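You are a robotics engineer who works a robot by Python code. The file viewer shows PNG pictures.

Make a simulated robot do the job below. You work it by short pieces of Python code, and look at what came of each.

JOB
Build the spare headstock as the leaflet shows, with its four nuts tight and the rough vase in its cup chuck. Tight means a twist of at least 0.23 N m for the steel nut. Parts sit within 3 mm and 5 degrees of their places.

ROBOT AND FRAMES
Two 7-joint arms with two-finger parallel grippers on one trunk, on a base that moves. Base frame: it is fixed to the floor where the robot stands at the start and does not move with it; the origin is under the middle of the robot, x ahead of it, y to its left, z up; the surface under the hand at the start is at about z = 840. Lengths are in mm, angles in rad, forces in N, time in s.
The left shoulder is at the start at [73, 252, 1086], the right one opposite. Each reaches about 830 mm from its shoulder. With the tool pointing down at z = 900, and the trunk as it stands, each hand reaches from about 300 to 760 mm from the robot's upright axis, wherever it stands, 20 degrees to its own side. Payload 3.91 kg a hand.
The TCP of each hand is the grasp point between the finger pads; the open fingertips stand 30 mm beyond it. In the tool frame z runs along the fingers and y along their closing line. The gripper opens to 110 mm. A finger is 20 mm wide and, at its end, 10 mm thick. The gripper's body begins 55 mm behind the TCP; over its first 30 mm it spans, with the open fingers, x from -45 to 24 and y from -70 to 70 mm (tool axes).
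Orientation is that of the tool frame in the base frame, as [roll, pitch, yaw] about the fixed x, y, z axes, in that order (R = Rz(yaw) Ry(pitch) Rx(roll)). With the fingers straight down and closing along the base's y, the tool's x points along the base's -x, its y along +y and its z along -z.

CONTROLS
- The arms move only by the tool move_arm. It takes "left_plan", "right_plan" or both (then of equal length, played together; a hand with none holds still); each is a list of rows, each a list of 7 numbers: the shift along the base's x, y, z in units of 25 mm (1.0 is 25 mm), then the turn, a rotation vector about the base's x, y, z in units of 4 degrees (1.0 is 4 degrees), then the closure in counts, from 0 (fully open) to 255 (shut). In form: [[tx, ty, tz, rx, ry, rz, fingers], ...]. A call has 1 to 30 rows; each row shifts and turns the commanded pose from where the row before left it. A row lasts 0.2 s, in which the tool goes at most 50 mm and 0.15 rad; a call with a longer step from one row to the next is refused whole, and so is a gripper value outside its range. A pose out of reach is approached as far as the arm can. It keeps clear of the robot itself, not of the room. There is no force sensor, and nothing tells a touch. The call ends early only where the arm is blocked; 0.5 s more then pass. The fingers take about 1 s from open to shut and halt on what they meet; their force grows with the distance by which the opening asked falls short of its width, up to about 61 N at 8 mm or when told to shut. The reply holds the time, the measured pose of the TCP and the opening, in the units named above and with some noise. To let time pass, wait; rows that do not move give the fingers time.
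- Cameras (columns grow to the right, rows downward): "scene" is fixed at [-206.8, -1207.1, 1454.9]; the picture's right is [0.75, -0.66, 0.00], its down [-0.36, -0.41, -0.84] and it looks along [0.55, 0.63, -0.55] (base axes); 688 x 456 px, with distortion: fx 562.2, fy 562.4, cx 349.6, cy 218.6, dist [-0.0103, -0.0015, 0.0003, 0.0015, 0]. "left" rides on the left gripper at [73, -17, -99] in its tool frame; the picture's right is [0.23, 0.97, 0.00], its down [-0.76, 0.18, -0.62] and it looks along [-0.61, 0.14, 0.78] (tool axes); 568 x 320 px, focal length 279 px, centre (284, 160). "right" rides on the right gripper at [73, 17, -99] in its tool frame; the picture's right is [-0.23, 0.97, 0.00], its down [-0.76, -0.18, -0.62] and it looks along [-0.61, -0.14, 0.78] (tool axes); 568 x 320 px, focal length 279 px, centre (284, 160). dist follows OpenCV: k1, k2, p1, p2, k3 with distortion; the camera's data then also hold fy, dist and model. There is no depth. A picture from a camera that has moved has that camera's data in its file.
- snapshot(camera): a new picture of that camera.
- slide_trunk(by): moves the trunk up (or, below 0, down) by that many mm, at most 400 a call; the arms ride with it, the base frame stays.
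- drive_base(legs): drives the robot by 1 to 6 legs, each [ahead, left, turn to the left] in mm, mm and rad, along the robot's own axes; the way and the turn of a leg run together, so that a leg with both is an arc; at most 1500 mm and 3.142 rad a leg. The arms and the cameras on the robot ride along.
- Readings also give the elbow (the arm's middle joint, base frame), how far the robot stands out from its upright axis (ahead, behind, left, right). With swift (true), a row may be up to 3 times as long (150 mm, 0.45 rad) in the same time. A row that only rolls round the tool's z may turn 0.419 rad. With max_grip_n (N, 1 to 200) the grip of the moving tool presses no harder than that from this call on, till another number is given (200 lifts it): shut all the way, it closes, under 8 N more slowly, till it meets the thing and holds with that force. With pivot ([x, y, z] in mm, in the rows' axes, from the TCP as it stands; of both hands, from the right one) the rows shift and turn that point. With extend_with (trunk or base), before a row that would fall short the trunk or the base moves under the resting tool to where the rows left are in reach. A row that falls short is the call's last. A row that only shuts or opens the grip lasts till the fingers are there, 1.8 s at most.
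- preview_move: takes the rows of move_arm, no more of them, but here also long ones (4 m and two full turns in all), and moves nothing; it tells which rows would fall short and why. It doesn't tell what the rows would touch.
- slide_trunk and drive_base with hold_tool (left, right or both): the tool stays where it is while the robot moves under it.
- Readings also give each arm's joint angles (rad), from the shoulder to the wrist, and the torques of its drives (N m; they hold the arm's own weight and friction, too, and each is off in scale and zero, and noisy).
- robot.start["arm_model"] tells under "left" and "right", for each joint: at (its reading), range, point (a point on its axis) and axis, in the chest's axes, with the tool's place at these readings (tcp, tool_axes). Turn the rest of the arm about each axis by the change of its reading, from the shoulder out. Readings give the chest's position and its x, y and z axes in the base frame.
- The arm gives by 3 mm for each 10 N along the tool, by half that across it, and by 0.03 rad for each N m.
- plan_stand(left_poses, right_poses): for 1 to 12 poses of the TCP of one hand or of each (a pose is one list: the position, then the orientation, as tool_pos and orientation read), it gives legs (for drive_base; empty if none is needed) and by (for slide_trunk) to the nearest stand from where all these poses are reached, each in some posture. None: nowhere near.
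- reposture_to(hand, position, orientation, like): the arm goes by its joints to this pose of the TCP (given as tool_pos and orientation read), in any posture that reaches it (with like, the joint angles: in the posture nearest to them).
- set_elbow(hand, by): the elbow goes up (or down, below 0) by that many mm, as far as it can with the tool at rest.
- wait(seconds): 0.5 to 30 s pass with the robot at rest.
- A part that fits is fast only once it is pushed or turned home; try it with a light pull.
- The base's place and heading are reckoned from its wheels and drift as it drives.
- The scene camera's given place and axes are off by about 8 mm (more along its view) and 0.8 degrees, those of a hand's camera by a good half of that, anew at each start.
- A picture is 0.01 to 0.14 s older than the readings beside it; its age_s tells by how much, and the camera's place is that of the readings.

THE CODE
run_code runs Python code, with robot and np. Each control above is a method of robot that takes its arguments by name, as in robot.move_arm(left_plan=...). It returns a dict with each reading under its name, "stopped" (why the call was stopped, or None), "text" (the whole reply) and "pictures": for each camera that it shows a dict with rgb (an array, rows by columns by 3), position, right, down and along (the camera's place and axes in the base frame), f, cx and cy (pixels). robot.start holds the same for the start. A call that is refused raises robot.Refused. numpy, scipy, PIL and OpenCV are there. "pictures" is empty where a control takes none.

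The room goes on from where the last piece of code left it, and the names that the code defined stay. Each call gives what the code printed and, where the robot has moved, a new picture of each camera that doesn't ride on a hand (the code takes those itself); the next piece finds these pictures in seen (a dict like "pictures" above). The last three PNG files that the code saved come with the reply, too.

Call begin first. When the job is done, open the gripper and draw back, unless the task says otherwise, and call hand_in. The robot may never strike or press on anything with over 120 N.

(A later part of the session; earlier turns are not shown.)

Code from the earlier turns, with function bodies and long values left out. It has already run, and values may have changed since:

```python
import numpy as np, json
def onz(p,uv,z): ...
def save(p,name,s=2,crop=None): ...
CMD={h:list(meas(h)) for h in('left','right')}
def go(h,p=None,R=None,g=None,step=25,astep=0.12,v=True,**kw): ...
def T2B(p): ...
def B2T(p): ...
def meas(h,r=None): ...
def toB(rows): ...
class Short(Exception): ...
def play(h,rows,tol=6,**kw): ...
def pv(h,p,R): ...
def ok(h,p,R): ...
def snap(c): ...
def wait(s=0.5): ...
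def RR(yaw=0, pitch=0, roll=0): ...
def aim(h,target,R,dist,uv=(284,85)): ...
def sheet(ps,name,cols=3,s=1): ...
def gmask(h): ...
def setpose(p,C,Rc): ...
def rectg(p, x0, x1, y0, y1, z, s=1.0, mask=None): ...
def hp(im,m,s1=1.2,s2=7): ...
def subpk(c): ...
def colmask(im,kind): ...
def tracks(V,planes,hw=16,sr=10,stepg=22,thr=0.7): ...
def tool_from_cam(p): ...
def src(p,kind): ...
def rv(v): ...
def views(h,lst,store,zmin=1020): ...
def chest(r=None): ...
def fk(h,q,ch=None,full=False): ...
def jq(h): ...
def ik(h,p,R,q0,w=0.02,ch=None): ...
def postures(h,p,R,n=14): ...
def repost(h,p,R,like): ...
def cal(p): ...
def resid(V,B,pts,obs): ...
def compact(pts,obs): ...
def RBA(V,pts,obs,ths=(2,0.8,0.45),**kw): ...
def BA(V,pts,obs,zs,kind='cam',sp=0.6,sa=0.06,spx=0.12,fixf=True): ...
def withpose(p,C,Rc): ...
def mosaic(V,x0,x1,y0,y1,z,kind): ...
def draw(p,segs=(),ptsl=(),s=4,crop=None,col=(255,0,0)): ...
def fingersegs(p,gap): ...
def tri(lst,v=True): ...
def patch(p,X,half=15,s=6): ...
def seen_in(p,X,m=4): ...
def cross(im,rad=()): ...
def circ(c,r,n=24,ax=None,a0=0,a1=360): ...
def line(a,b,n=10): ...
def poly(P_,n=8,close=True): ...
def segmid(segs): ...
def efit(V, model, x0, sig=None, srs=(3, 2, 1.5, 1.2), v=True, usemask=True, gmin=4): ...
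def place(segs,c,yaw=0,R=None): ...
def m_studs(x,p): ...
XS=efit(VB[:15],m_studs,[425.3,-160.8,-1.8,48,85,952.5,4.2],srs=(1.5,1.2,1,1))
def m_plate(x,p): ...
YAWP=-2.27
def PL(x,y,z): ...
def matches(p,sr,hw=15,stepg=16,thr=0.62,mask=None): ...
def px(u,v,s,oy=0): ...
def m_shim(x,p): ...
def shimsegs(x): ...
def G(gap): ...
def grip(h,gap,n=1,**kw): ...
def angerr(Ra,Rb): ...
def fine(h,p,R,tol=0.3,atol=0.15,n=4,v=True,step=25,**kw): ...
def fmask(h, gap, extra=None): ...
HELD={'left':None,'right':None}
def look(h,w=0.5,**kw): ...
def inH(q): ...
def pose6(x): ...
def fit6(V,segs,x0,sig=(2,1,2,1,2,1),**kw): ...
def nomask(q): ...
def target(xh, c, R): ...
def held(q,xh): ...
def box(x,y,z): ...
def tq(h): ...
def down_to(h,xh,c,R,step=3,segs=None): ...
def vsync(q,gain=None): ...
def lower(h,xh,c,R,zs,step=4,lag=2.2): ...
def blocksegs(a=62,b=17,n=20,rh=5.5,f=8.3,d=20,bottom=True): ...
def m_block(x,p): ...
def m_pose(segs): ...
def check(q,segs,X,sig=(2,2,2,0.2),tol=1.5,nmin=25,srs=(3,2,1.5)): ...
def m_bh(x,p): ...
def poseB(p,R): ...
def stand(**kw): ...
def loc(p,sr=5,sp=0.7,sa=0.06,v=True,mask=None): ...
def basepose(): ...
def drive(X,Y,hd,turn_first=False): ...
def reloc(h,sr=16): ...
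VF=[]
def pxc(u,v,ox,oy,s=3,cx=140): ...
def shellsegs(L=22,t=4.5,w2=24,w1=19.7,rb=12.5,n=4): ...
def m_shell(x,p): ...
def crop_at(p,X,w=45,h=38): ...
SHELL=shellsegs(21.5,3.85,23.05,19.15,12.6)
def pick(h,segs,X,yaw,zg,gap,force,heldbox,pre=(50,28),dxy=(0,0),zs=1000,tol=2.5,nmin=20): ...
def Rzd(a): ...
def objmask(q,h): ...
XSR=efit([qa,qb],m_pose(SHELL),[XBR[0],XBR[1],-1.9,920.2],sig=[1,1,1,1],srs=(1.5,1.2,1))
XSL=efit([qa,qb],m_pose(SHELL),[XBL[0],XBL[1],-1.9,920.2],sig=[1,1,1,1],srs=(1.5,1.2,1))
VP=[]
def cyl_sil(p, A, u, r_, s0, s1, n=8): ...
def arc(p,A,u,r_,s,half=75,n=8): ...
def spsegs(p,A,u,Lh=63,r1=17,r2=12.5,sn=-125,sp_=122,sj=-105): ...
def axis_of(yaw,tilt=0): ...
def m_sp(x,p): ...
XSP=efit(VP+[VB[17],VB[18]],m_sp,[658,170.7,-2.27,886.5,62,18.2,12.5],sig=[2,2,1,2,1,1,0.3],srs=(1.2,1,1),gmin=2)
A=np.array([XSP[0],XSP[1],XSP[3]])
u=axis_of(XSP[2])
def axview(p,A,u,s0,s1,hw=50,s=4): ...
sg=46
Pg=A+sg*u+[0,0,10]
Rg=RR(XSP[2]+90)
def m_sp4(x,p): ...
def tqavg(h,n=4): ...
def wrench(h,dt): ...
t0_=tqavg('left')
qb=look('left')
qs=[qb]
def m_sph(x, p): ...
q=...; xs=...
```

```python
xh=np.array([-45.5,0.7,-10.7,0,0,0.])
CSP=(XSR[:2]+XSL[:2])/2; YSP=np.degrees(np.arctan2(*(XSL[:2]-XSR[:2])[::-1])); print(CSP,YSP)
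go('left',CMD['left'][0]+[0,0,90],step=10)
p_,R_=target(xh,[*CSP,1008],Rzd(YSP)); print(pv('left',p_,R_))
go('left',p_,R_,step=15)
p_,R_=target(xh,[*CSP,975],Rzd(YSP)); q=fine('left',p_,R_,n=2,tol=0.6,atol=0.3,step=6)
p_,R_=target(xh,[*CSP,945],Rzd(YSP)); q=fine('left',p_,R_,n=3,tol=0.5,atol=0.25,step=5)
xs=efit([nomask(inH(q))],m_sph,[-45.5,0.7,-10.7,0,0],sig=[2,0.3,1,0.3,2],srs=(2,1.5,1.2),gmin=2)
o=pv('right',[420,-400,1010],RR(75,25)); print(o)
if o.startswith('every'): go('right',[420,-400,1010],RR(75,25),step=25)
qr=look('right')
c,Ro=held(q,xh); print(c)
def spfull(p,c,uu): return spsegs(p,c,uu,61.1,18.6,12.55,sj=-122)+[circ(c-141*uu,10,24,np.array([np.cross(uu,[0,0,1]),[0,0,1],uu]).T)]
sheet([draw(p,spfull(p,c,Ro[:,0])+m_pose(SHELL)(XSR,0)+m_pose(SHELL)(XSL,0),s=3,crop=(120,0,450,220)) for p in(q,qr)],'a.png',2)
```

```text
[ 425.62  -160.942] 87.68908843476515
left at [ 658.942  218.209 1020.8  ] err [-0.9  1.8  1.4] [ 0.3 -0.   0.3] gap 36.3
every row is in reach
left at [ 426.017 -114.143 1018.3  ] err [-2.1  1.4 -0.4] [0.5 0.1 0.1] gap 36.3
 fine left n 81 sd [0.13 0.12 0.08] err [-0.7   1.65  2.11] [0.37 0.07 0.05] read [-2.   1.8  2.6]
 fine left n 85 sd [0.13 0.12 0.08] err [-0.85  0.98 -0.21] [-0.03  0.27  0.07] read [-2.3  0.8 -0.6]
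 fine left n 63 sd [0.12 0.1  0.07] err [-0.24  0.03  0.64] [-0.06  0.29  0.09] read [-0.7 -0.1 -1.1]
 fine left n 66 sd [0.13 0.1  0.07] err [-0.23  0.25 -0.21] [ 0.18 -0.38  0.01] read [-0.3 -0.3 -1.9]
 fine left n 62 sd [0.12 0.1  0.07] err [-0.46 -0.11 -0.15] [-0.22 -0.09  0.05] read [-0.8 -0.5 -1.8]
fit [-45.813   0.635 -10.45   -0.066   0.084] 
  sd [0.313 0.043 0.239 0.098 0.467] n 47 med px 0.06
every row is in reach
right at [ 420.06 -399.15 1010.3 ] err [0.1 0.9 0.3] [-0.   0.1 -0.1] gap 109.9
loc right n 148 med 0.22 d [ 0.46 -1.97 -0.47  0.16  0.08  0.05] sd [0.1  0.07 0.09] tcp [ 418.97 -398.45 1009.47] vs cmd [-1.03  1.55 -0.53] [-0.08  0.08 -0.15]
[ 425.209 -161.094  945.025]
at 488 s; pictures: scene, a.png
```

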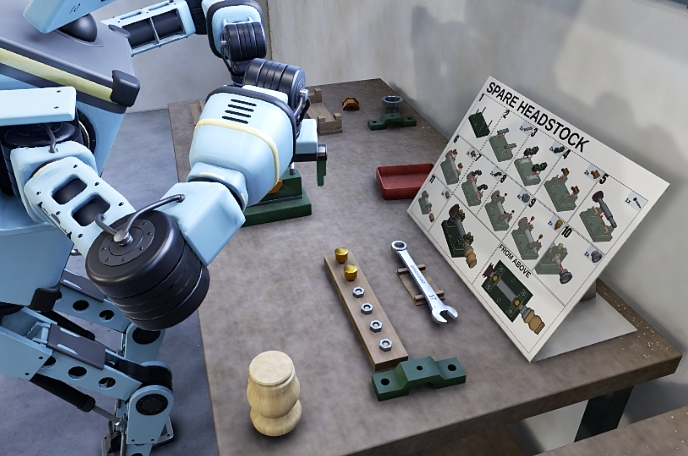

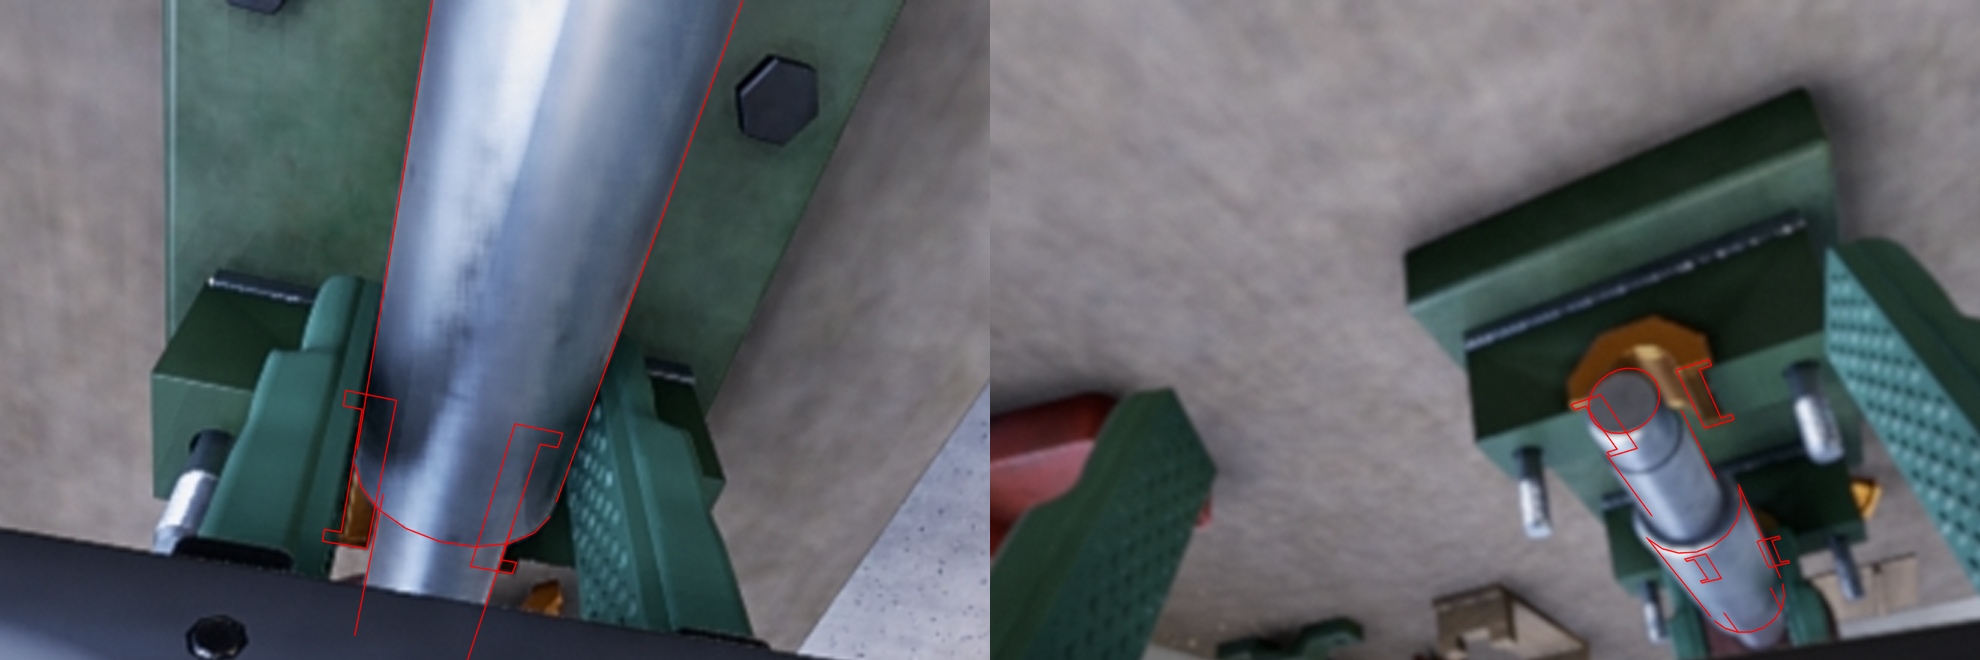

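```python
xh=np.array([-45.7,0.65,-10.55,0,0,0.])
t1_=tqavg('left')
qs,good=lower('left',xh,CSP,Rzd(YSP),[940,935,929,923],step=2,lag=2)
print(wrench('left',tqavg('left')-t1_))
if good:
    qs2,good=lower('left',xh,CSP,Rzd(YSP),[920,917.5],step=1.5,lag=5)
    print(wrench('left',tqavg('left')-t1_))
qr=look('right')
c,Ro=held(qs2[-1],xh); print(c)
save(draw(qr,spfull(qr,c,Ro[:,0]),s=5,crop=(230,70,430,230)),'a.png',1)
```

```text
n 63 err [-0.34 -0.82 -0.22] [-0.25 -0.1   0.02] read [-1.8 -0.8  0.3] tq [22.42  2.21 14.2  -2.44  0.11 -0.32 -0.01] gap 36.3
n 60 err [-0.25 -0.76  0.01] [-0.27 -0.01  0.07] read [-0.8 -0.6 -0.2] tq [22.63  2.23 14.62 -2.39  0.08 -0.27  0.  ] gap 36.3
n 54 err [-0.22 -1.12 -0.22] [-0.2  -0.07  0.05] read [ 0.2 -1.8 -1.2] tq [23.03  1.99 14.09 -2.27  0.16 -0.3  -0.03] gap 36.3
n 48 err [ 0.21 -0.2  -0.29] [-0.15 -0.09  0.06] read [-0.2  0.9  0.4] tq [22.91  2.37 14.47 -1.99  0.03 -0.29 -0.04] gap 36.3
[ 1.198 -0.348  0.236  0.081  0.333 -0.   ]
n 45 err [-0.26  0.28  0.61] [0.08 0.   0.06] read [-0.5  0.5 -1.4] tq [22.19  2.56 14.58 -1.65  0.21 -0.27  0.  ] gap 36.3
n 46 err [-0.11 -0.32  2.64] [ 0.31 -0.02  0.06] read [-0.4 -0.2  0.7] tq [20.34  1.84 11.78 -2.39 -0.11 -0.28  0.06] gap 36.3
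[ 0.589 -1.209  8.249  0.265  0.365 -0.005]
loc right n 146 med 0.21 d [ 0.36 -1.97 -0.53  0.15  0.06  0.03] sd [0.1  0.07 0.1 ] tcp [ 418.41 -398.53 1009.65] vs cmd [-1.59  1.47 -0.35] [-0.08  0.03 -0.17]
[ 425.568 -161.212  919.894]
at 503 s; pictures: scene, a.png
```

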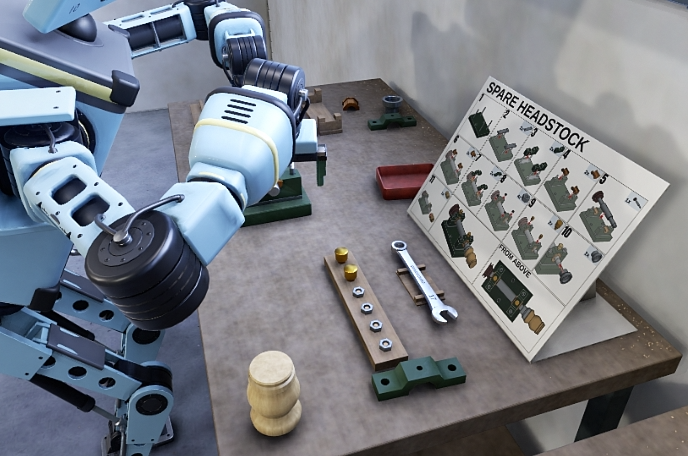

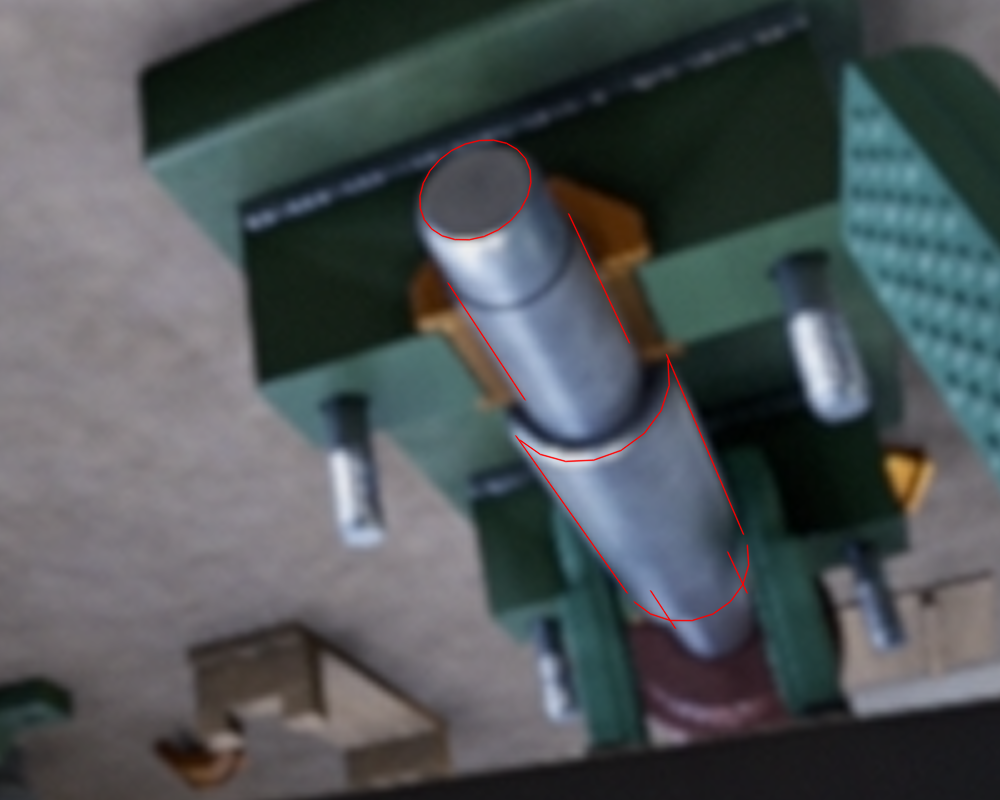

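```python
go('left',CMD['left'][0]+[0,0,-3],step=2)
grip('left',58); HELD['left']=None
go('left',CMD['left'][0]+[0,0,100],step=12)
go('right',[420,-420,1060],RR(0),step=35)
go('left',[370,-150,1050],RR(0),g=0,step=25,astep=0.14); qa=look('left'); vsync(qa)
XSP2=efit([qa,qr],m_sp4,[*CSP,-2.31,920],sig=[1,1,0.3,1],srs=(1.5,1.2,1),gmin=2)
save(draw(qa,m_sp4(XSP2,qa),s=3,crop=(60,0,500,200)),'a.png',1)
VU=[]
go('left',[380,40,1020],RR(30,0),step=30)
for p_,R_ in [([350,30,960],RR(30,0)),([400,20,965],RR(110,0)),([390,70,960],RR(-40,0))]:
    o=pv('left',p_,R_); print(o[:140])
    if o.startswith('every'): 
        go('left',[p_[0],p_[1],1020],R_,step=30,astep=0.14,v=False); go('left',[p_[0],p_[1]+15,1000],R_,step=20); VU.append(look('left'))
sheet([p['rgb'][:200,140:430] for p in VU],'b.png',2,3)
```

```text
left at [ 427.828 -115.474  928.6  ] err [-0.3 -0.2  3.6] [ 0.3 -0.3 -0. ] gap 36.3
left gap 57.0
left at [ 427.302 -116.324 1024.4  ] err [-0.8 -1.  -0.6] [ 0.3 -0.3 -0. ] gap 57.0
right at [ 418.601 -418.73  1060.2  ] err [-1.4  1.3  0.2] [ 0.   0.1 -0.1] gap 109.9
left at [ 368.326 -149.737 1049.9  ] err [-1.7  0.3 -0.1] [-0.4 -0.1  0.2] gap 109.9
loc left n 197 med 0.11 d [ 0.32  0.14  0.41 -0.07 -0.11 -0.03] sd [0.11 0.11 0.06] tcp [ 368.63 -149.88 1050.14] vs cmd [-1.37  0.12  0.14] [-0.28 -0.11  0.16]
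fit [ 425.494 -161.058   -2.207  920.945] 
  sd [0.132 0.188 0.069 0.261] n 94 med px 0.28
left at [ 379.225   39.581 1022.1  ] err [-0.8 -0.4  2.1] [-0.  -0.1  0.1] gap 109.9
every row is in reach
left at [350.088  44.599 999.3  ] err [ 0.1 -0.4 -0.7] [-0.  -0.1  0.1] gap 109.9
loc left n 93 med 0.12 d [ 0.48 -1.24 -0.23  0.01  0.01 -0.06] sd [0.15 0.12 0.17] tcp [350.42  44.6  999.95] vs cmd [ 0.42 -0.4  -0.05] [ 0.09 -0.1  -0.  ]
every row is in reach
left at [398.447  34.652 999.8  ] err [-1.6 -0.3 -0.2] [ 0.1  0.3 -0.3] gap 109.9
loc left n 145 med 0.13 d [-0.31 -0.58  0.15  0.04 -0.05  0.06] sd [0.1  0.1  0.09] tcp [399.    34.12 999.67] vs cmd [-1.   -0.88 -0.33] [ 0.12  0.27 -0.4 ]
every row is in reach
left at [ 390.157   85.426 1001.2  ] err [0.2 0.4 1.2] [-0.2 -0.3  0.1] gap 109.9
loc left n 98 med 0.28 d [ 0.25  0.12  0.35  0.04  0.03 -0.17] sd [0.1  0.11 0.07] tcp [ 389.13   84.47 1000.69] vs cmd [-0.87 -0.53  0.69] [-0.09 -0.2   0.01]
at 527 s; pictures: scene, a.png, b.png
```

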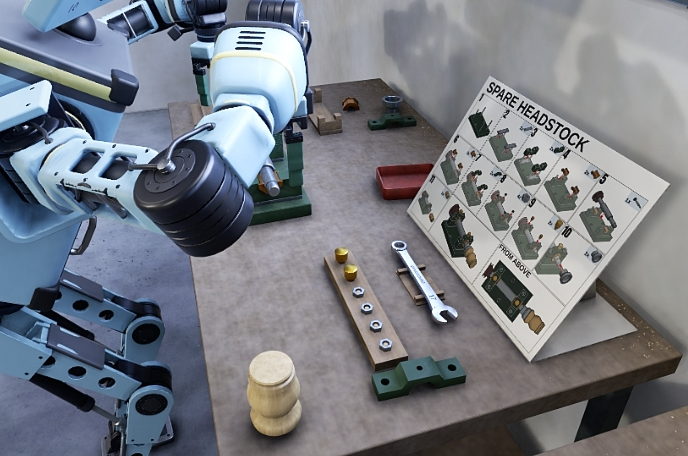

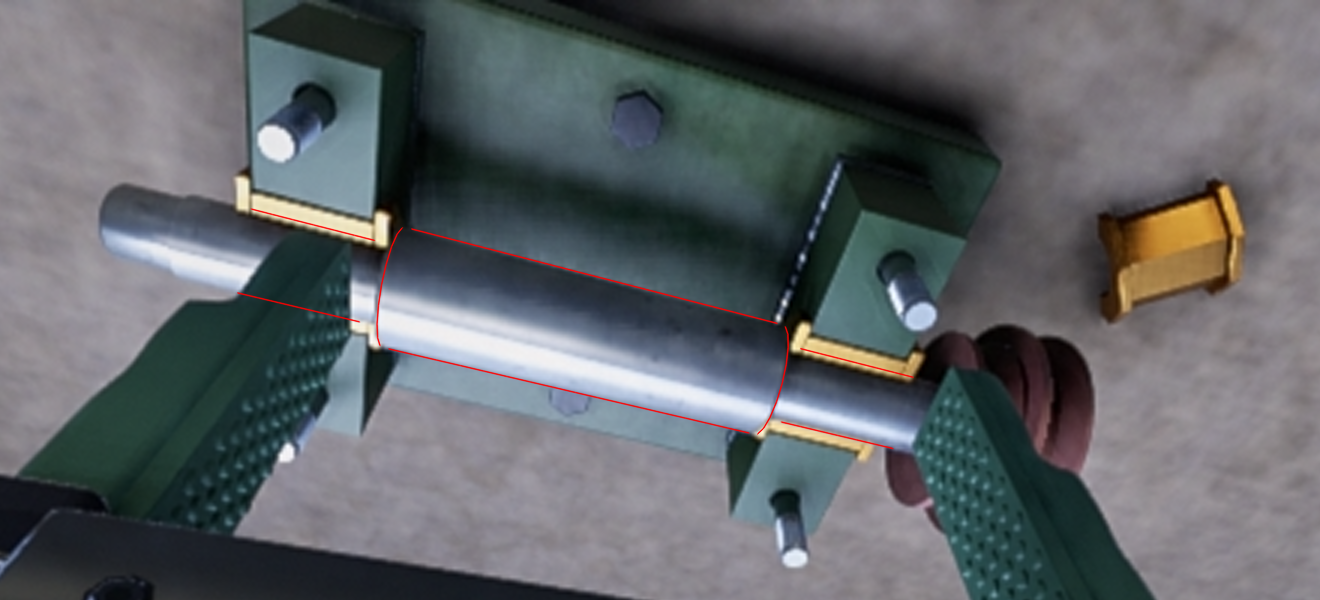

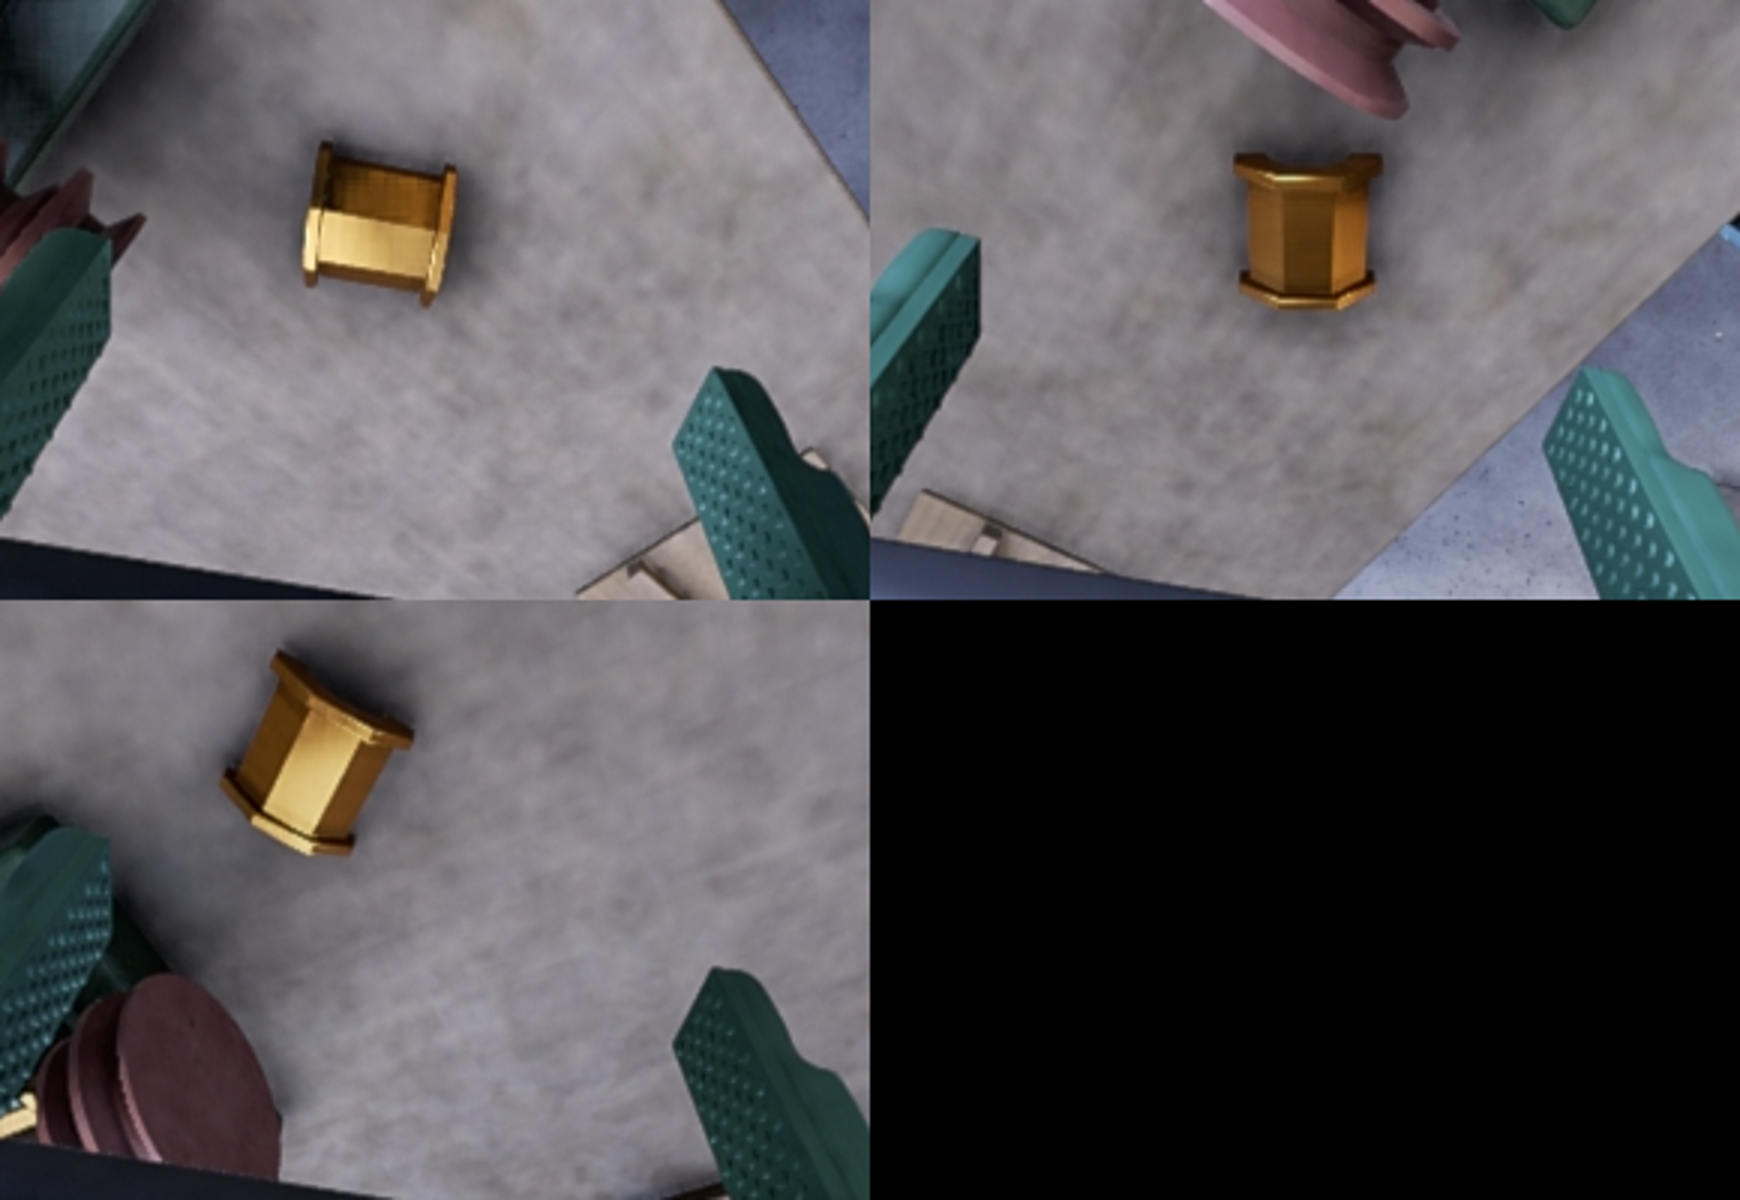

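```python
def ushell(p,c,R,h1=18.6,h2=22.3,L=21.5,t=3.85,w1=19.15,w2=23.05):
    # arch up; origin on the split plane; axis along y
    cam=R.T@(p['position']-c); out=[]; k=np.tan(np.pi/8)
    def prof(w,h): return [np.array(v,float) for v in [(-w,0),(-w,h-w*(1-k)),(-w*k,h),(w*k,h),(w,h-w*(1-k)),(w,0)]]
    P1,P2=prof(w1,h1),prof(w2,h2)
    def vis(P_): return [np.array([-(b-a)[1],(b-a)[0]])@(cam[[0,2]]-a)>0 for a,b in zip(P_[:-1],P_[1:])]
    v1,v2=vis(P1),vis(P2)
    for i in range(1,5):
        if v1[i-1] or v1[i]: out.append(line([P1[i][0],-L+t+5,P1[i][1]],[P1[i][0],L-t-5,P1[i][1]],8))
    for sy in(-1,1):
        for i in range(5):
            if v2[i] or sy*cam[1]>L: out.append(line([P2[i][0],sy*L,P2[i][1]],[P2[i+1][0],sy*L,P2[i+1][1]],4))
            if v2[i] and i in(1,2,3): out.append(line([P2[i][0],sy*(L-t),P2[i][1]],[P2[i+1][0],sy*(L-t),P2[i+1][1]],4))
    return place(out,c,R=R)
class Frozen:
    # keeps the set of visible edges fixed while the pose is fitted
    def __init__(s,fn,x0): s.fn=fn; s.x0=np.array(x0[:4],float); s.c={}
    def __call__(s,x,p):
        k=id(p['rgb']),tuple(np.round(p['position'],3))
        if k not in s.c:
            c=np.array([s.x0[0],s.x0[1],s.x0[3]]); R=Rzd(s.x0[2]); s.c[k]=[(g-c)@R for g in s.fn(p,c,R)]
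        return place(s.c[k],[x[0],x[1],x[3]],x[2])
c=tri([(VU[0],pxc(378,235,0,0)),(VU[1],pxc(1310,243,870,0)),(VU[2],pxc(311,777,0,600))])
e1=onz(VU[1],pxc(1312,190,870,0),c[2]); e2=onz(VU[1],pxc(1308,295,870,0),c[2]); yw=np.degrees(np.arctan2(*(e2-e1)[1::-1]))-90; print(yw)
XA=[c[0],c[1],yw,841]
for i in range(2): XA=efit(VU,Frozen(ushell,XA),XA,sig=[2,2,3,0.5],srs=(1.5,1.2,1))
sheet([draw(p,Frozen(ushell,XA)(XA,p),s=8,crop=crop_at(p,[XA[0],XA[1],855],38,36)) for p in VU],'a.png',3)
print(jq('left')); print(pv('left',[XA[0],XA[1],873],RR(XA[2]-90)))
```

```text
tri [378.944  52.63  858.946] [[-0.6, 1.9], [0.2, -0.8], [-1.0, -1.9]]
31.13148676534574
fit [379.821  53.218  32.371 840.989] 
  sd [0.051 0.046 0.171 0.106] n 255 med px 0.23
fit [379.821  53.219  32.37  840.992] 
  sd [0.051 0.046 0.171 0.108] n 255 med px 0.24
[ 2.176  0.925 -1.285  2.251 -1.319  1.805 -2.489]
every row is in reach
at 527 s; pictures: scene, a.png
```

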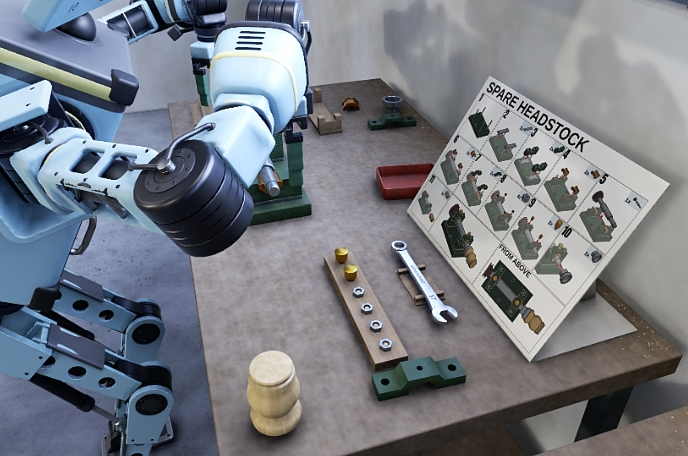

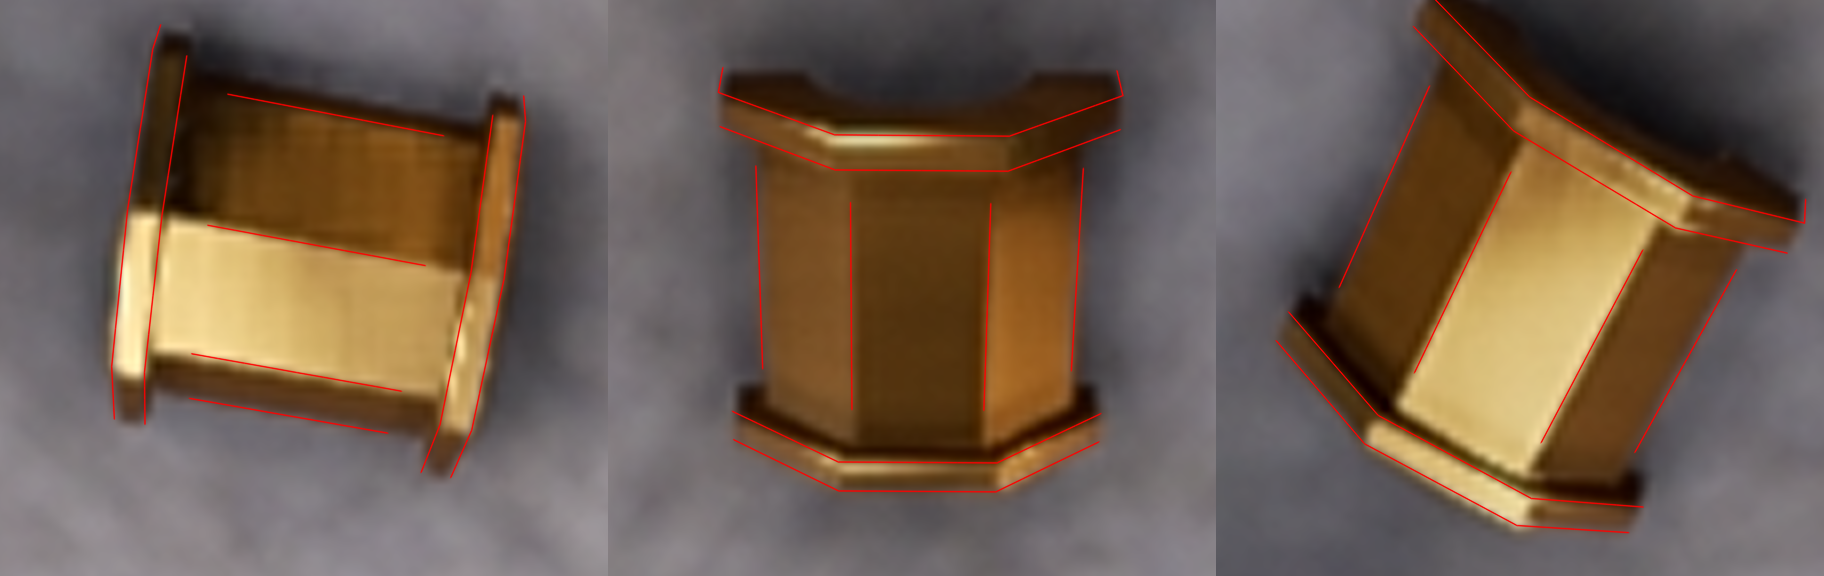

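```python
def m_pose(segs,X=None):
    if callable(segs): return Frozen(segs,X)
    return lambda x,p: place(segs,[x[0],x[1],x[3]],x[2])
def check(q,segs,X,sig=(2,2,2,0.2),tol=1.5,nmin=25,srs=(2.5,2,1.5)):
    import io,contextlib
    b=io.StringIO(); mdl=m_pose(segs,X)
    with contextlib.redirect_stdout(b): Xn=efit([q],mdl,X[:4],sig=sig,srs=srs,gmin=3)
    t=b.getvalue(); n=int(t.split(' n ')[1].split()[0]); med=float(t.split('med px')[1])
    good=n>=nmin and med<0.5 and abs(Xn-X[:4]).max()<tol
    print(' check',Xn,'n',n,'med',med,'OK' if good else 'BAD')
    if not good: save(draw(q,mdl(X,q),s=2.5),'bad.png',1); raise Short('part not where expected')
    return Xn
def pick(h,segs,X,yaw,zg,gap,force,heldbox,pre=(50,28),dxy=(0,0),zs=1000,tol=2.5,nmin=20,pitch=0):
    Rg=RR(yaw,pitch); off=Rzd(yaw)@np.array([dxy[0],dxy[1],0])
    o=pv(h,np.array([X[0],X[1],zg])+off,Rg)
    if not o.startswith('every'): print('PV',o)
    go(h,np.array([X[0],X[1],zs])+off,Rg,g=G(gap),step=30,astep=0.14,v=False)
    Xn=np.array(X[:4],float)
    for dz in pre:
        go(h,np.array([Xn[0],Xn[1],zg+dz])+off,Rg,step=12,v=False); q=look(h); vsync(q)
        Xn=check(q,segs,Xn,tol=tol,nmin=nmin)
    go(h,np.array([Xn[0],Xn[1],zg])+off,Rg,step=5)
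    qa=look(h)
    grip(h,0,max_grip_n=force); HELD[h]=[heldbox]
    qb=look(h)
    go(h,CMD[h][0]+[0,0,25],step=6,v=False); q2=look(h)
    x0=np.array([-dxy[0],0.45-dxy[1],90*round((X[2]-yaw)/90),X[3]-qb['t'][2]]); mdl=m_pose(segs,x0)
    Vh=[nomask(inH(p)) for p in(qb,q2)]
    xx=efit(Vh,mdl,x0,sig=[2,1,0.3,0.6],gmin=2)
    sheet([draw(p,mdl(xx,p),s=3,crop=(120,0,450,230)) for p in Vh],'pick.png',2)
    return np.array([xx[0],xx[1],xx[3],0,0,xx[2]])
USH=lambda p,c,R: ushell(p,c,R,w1=18.9,w2=22.8)
xh=pick('left',USH,XA,XA[2]-90,872.3,50,30,box((-27,20),(-24,24),(8,32)),dxy=(-4,0),zs=1005,pre=(60,28))
```

```text
loc left n 41 med 0.25 d [-0.47  0.03  0.2   0.03  0.05 -0.08] sd [0.06 0.1  0.07] tcp [376.63  54.9  932.64] vs cmd [-1.05 -1.7   0.34] [-0.1  -0.18  0.04]
 check [379.765  53.155  32.448 840.979] n 87 med 0.14 OK
loc left n 32 med 0.28 d [-3.05 -0.28  0.54 -0.03  0.06 -0.01] sd [0.07 0.07 0.05] tcp [377.08  57.39 900.58] vs cmd [-0.54  0.86  0.28] [-0.01 -0.21  0.1 ]
 check [379.862  53.008  32.669 840.945] n 87 med 0.15 OK
left at [377.434  56.492 872.9  ] err [-0.3  0.1  0.6] [-0.1 -0.2  0.3] gap 50.2
loc left n 21 med 0.44 d [-1.95 -0.59  1.77  0.02  0.    0.02] sd [0.06 0.06 0.05] tcp [376.64  55.77 872.89] vs cmd [-1.08 -0.62  0.59] [-0.05 -0.26  0.09]
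left gap 37.4
loc left n 24 med 0.46 d [-0.76 -0.13 -0.63 -0.    0.   -0.06] sd [0.06 0.06 0.05] tcp [376.95  55.55 873.06] vs cmd [-0.77 -0.83  0.76] [0.11 0.32 0.05]
loc left n 43 med 0.38 d [-1.04 -0.06  0.5  -0.04  0.02  0.04] sd [0.06 0.07 0.05] tcp [378.02  55.44 898.49] vs cmd [ 0.3  -0.94  1.19] [0.2  0.32 0.06]
fit [  3.763   0.571  89.999 -31.914] 
  sd [0.125 0.041 0.123 0.167] n 163 med px 0.19
at 537 s; pictures: scene, pick.png
```

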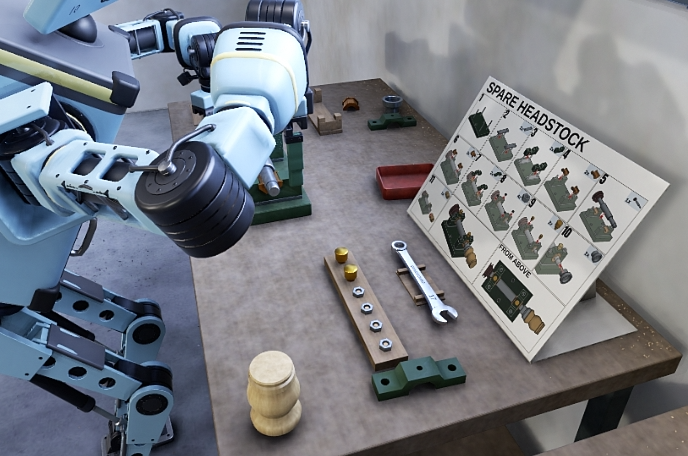

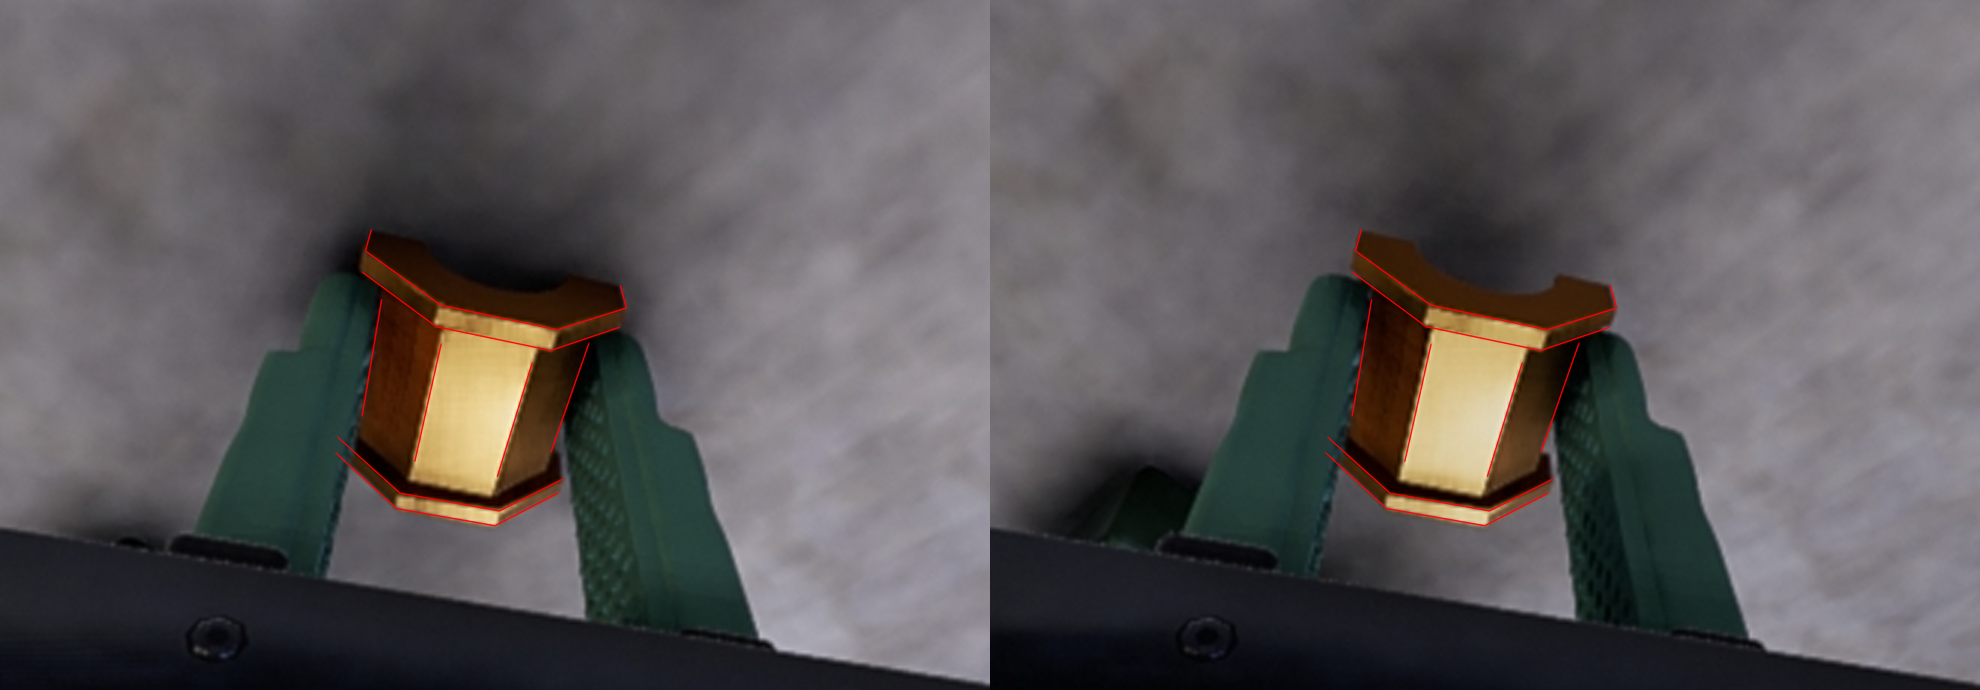

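```python
go('left',CMD['left'][0]+[-3,5,125],step=15)
go('left',[420,0,1030],RR(15),step=20,astep=0.14,v=False)
TR=np.array([422.1,-245.7]); TL=np.array([428.9,-75.5])
p_,R_=target(xh,[*TR,990],Rzd(180+YAWP)); print(pv('left',p_,R_))
go('left',p_,R_,step=25,astep=0.14)
p_,R_=target(xh,[*TR,955],Rzd(180+YAWP)); q=fine('left',p_,R_,n=1,step=12)
p_,R_=target(xh,[*TR,942],Rzd(180+YAWP)); q=fine('left',p_,R_,n=3,tol=0.5,atol=0.3,step=6)
c,Ro=held(q,xh); print(c)
save(draw(q,USH(q,c,Ro)+m_pose(SHELL)(XSR,0)+m_studs(XS,0),s=3,crop=(120,0,450,220)),'a.png',1)
```

```text
left at [ 375.38    60.091 1023.6  ] err [ 0.7 -1.3  1.3] [-0.   0.4  0.2] gap 37.4
every row is in reach
left at [ 422.65  -252.502 1024.1  ] err [ 0.1 -3.   2.2] [ 0.2 -0.3 -0.2] gap 37.4
 fine left n 37 sd [0.2  0.15 0.12] err [ 0.26 -1.44  0.46] [ 0.01 -0.06 -0.31] read [ 0.5 -2.2  0.1]
 fine left n 29 sd [0.2  0.14 0.12] err [0.72 0.11 0.17] [-0.   -0.03 -0.34] read [ 0.7 -0.4 -0.1]
 fine left n 31 sd [0.2  0.14 0.12] err [-0.59 -0.51  0.21] [-0.03 -0.03  0.2 ] read [-1.  -0.7  0.2]
 fine left n 27 sd [0.2  0.14 0.13] err [-0.39  0.36 -0.36] [ 0.01 -0.07  0.14] read [-0.2  0.9 -0.3]
[ 421.737 -245.335  941.636]
at 549 s; pictures: scene, a.png
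```

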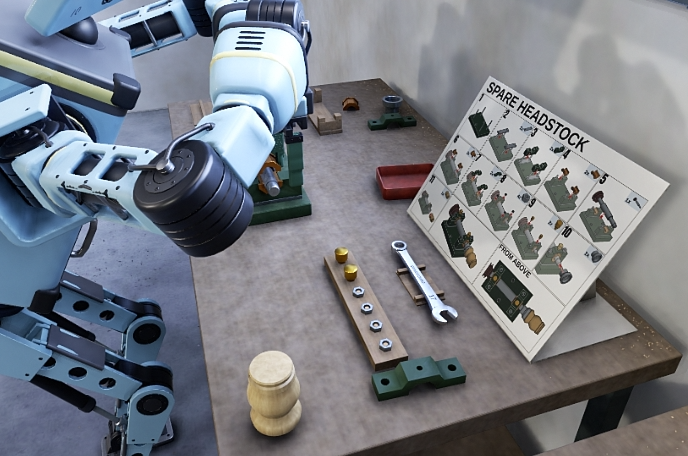

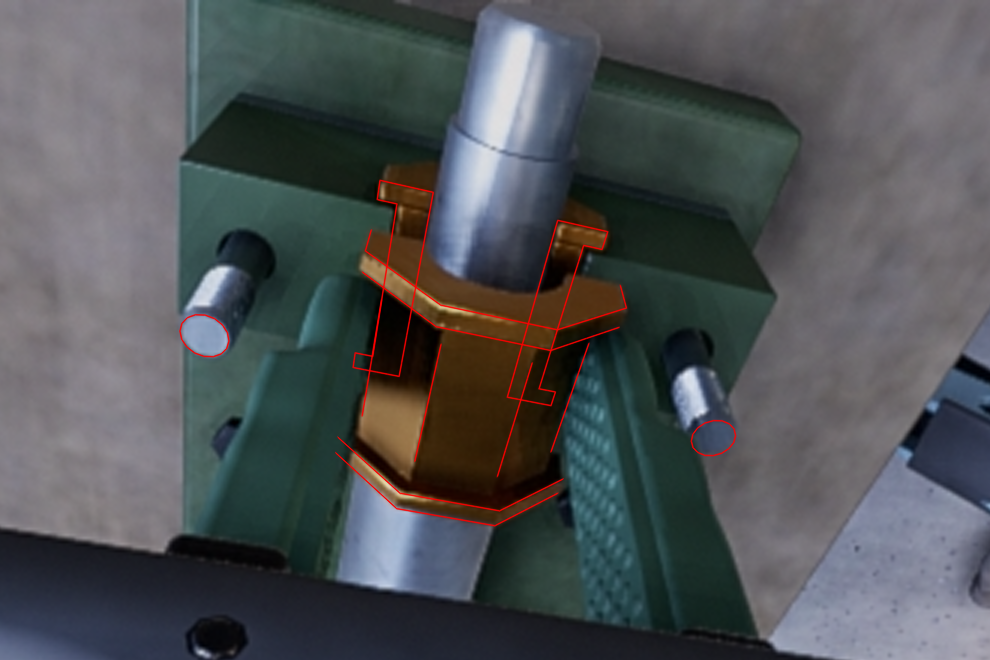

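```python
qs,good=lower('left',xh,TR+[0,-0.1],Rzd(180+YAWP),[935,928,923,920],step=2.5,lag=1.8)
if good:
    qs2,_=lower('left',xh,TR+[0,-0.1],Rzd(180+YAWP),[918.5],step=2.5,lag=5)
    go('left',CMD['left'][0]+[0,0,1],v=False)
    grip('left',43); HELD['left']=None
    qs.append(look('left'))
    go('left',CMD['left'][0]+[0,0,60],step=10)
    qs.append(look('left'))
    Xu=efit([qs[-1],qs[-2]],Frozen(USH,[*TR,YAWP,920.3]),[*TR,YAWP,920.3],sig=[1,1,1,1],srs=(2,1.5,1.2))
sheet([draw(q,s=2,crop=(120,0,450,220)) for q in qs[-4:]],'a.png',2)
```

```text
n 26 err [ 1.11  0.13 -0.04] [0.04 0.   0.18] read [0.8 1.1 0.5] tq [16.64  3.5   8.83 -2.61  0.17 -0.3  -0.04] gap 37.4
n 21 err [0.45 0.39 0.61] [-0.01 -0.02  0.16] read [ 0.  -0.2  1.9] tq [16.86  3.24  8.54 -2.27  0.17 -0.27 -0.01] gap 37.4
n 19 err [0.67 0.08 0.59] [-0.04  0.02  0.18] read [ 0.8 -1.  -0.3] tq [16.97  3.77  8.54 -2.25  0.13 -0.27 -0.03] gap 37.4
n 16 err [0.46 0.92 0.84] [-0.09 -0.08  0.15] read [-0.1  0.3  0.9] tq [16.2   3.29  8.03 -2.38  0.05 -0.24  0.03] gap 37.4
n 15 err [0.5  0.93 2.27] [-0.16 -0.26  0.19] read [-0.2  0.3  2.3] tq [14.85  3.45  6.91 -2.03  0.2  -0.32 -0.02] gap 37.4
left gap 43.7
loc left n 15 med 0.22 d [ 0.85  0.14 -0.27 -0.    0.01 -0.05] sd [0.21 0.13 0.14] tcp [ 423.01 -248.41  951.77] vs cmd [0.48 1.17 0.35] [-0.17 -0.18  0.19]
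left at [ 422.419 -251.089 1010.9  ] err [-0.1 -1.5 -0.5] [-0.1 -0.3  0.3] gap 43.7
loc left n 47 med 0.23 d [ 0.64  0.01 -0.76  0.02 -0.09 -0.03] sd [0.2  0.17 0.15] tcp [ 423.19 -249.73 1011.19] vs cmd [ 0.66 -0.15 -0.23] [-0.07 -0.21  0.14]
fit [ 422.62  -245.225   -2.052  921.274] 
  sd [0.039 0.125 0.168 0.179] n 152 med px 0.22
at 559 s; pictures: scene, a.png
```

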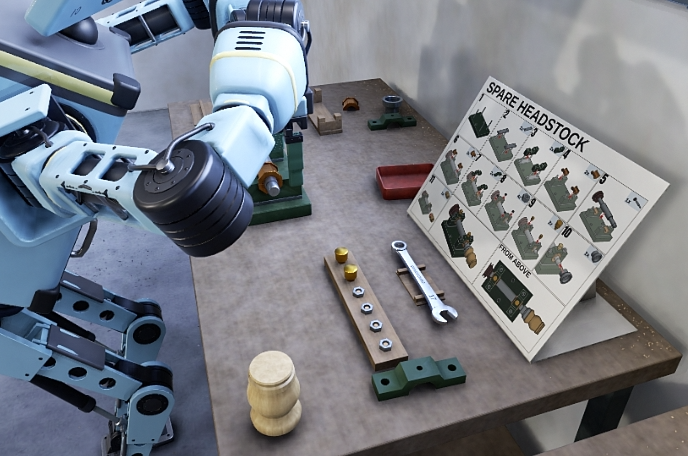

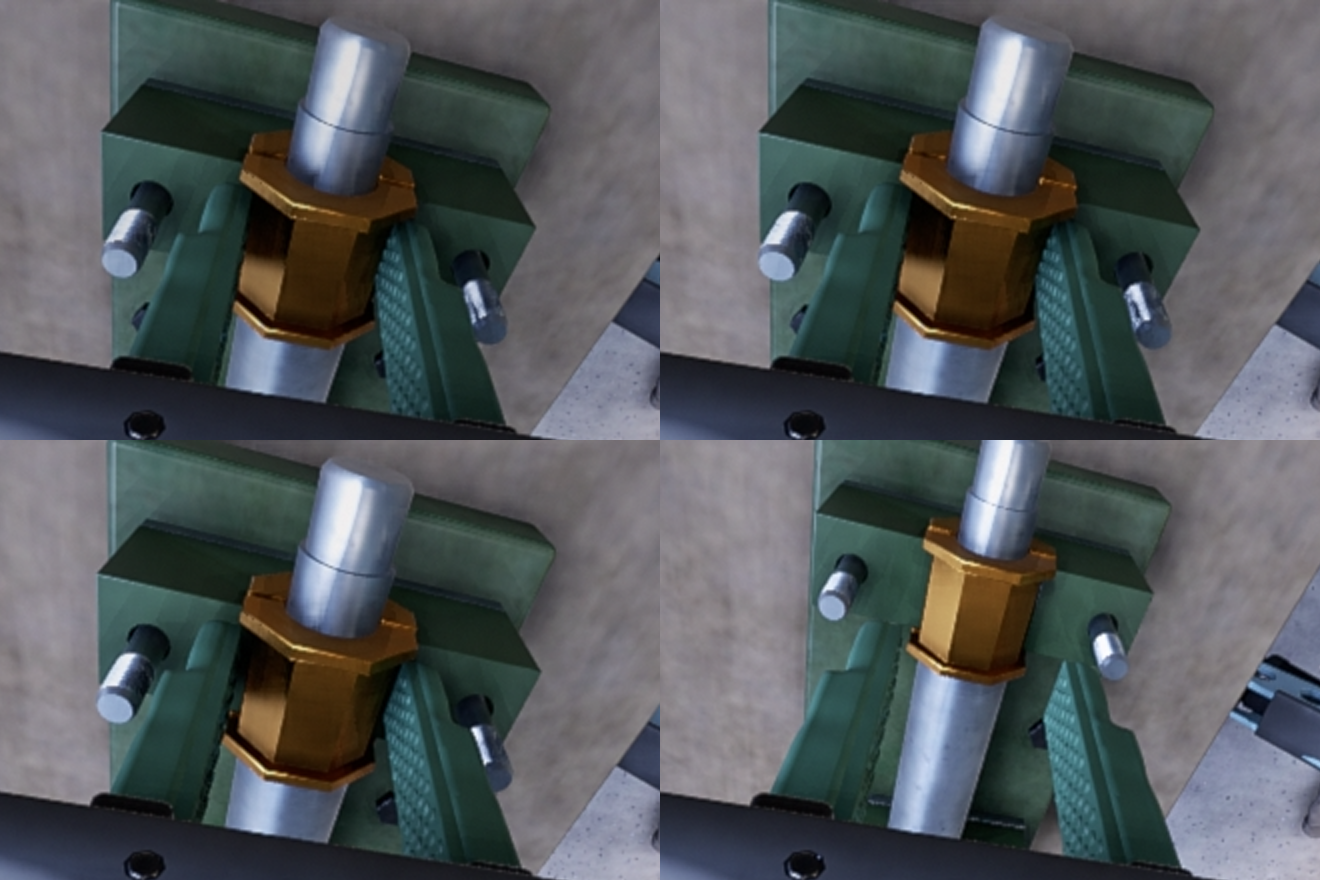

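```python
s=2.2
c=tri([(VF[2],px(972,1163,s,968)),(VF[3],px(815,1683,s,1452)),(VP[0],px(579,358,s)),(VP[1],px(426,755,s,484))])
VBsh=[VF[2],VF[3],VP[0],VP[1],VP[2],VP[3]]
e1=onz(VP[1],px(425,728,s,484),c[2]); e2=onz(VP[1],px(427,782,s,484),c[2]); yw=np.degrees(np.arctan2(*(e2-e1)[1::-1]))-90; print(yw)
XBs=[c[0],c[1],yw,841]
for i in range(2): XBs=efit(VBsh,Frozen(USH,XBs),XBs,sig=[2,2,3,0.5],srs=(1.5,1.2,1))
sheet([draw(p,Frozen(USH,XBs)(XBs,p),s=7,crop=crop_at(p,[XBs[0],XBs[1],855],34,30)) for p in VBsh],'a.png',3)
h1=tri([(VF[0],px(834,253,s)),(VF[1],px(781,866,s,484)),(VF[2],px(654,1106,s,968)),(VF[3],px(540,1519,s,1452))])
h2=tri([(VF[0],px(750,382,s)),(VF[1],px(628,916,s,484)),(VF[2],px(588,1273,s,968)),(VF[3],px(422,1686,s,1452))])
h3=tri([(VF[0],px(794,337,s)),(VF[1],px(704,908,s,484)),(VF[2],px(617,1211,s,968)),(VF[3],px(471,1617,s,1452))])
def capsegs(a=61.6,b=16.9,n0=30,n1=18,hh=14,rh=5.9,ro=4):
    # origin on top of the feet
    s=poly([[a,b,0],[a,-b,0],[n0,-b,0],[n0,b,0]],6)+poly([[-a,b,0],[-a,-b,0],[-n0,-b,0],[-n0,b,0]],6)+[circ([sx*48,0,0],rh,16) for sx in(-1,1)]
    s+=poly([[n1,b,hh],[n1,-b,hh],[-n1,-b,hh],[-n1,b,hh]],8)+[circ([0,0,hh],ro,12)]
    return s
def m_cap(x,p): return place(capsegs(61.6,16.9,x[4],x[5],x[6],5.9,x[7]),[x[0],x[1],x[3]],x[2])
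c=(h1+h2)/2
XK=efit(VF,m_cap,[c[0],c[1],np.degrees(np.arctan2(*(h2-h1)[1::-1])),c[2],30,18,h3[2]-c[2],4],sig=[2,2,2,2,5,5,2,1],srs=(4,3,2,1.5),gmin=2)
def bright(p,k=1.8): r=dict(p); r['rgb']=np.clip(p['rgb']*float(k),0,255).astype(np.uint8); return r
sheet([draw(bright(p),m_cap(XK,0),s=5,crop=crop_at(p,[XK[0],XK[1],860],62,66)) for p in VF[1:]],'b.png',3)
```

```text
tri [763.535 213.575 853.321] [[-1.6, -1.9], [3.9, 0.5], [0.3, -0.5], [-3.7, -0.6]]
-17.83623238297784
fit [763.763 213.813 -16.711 841.044] 
  sd [0.078 0.081 0.208 0.129] n 318 med px 0.22
fit [763.728 213.828 -16.603 841.066] 
  sd [0.078 0.081 0.206 0.129] n 320 med px 0.22
tri [772.791  59.967 856.334] [[0.3, -0.1], [-0.2, -0.1], [0.1, 0.4], [-0.0, -0.5]]
tri [868.255  48.494 856.809] [[-0.1, 0.4], [0.1, -0.3], [-0.1, 0.3], [0.5, -0.4]]
tri [820.394  54.018 870.192] [[-0.1, 0.2], [-0.0, -0.1], [0.2, 0.2], [0.1, -0.4]]
fit [820.594  54.266  -6.779 856.087  30.033  22.076  12.991   3.87 ] 
  sd [0.082 0.05  0.068 0.142 0.185 0.117 0.169 0.088] n 400 med px 0.22
at 559 s; pictures: a.png, b.png
```

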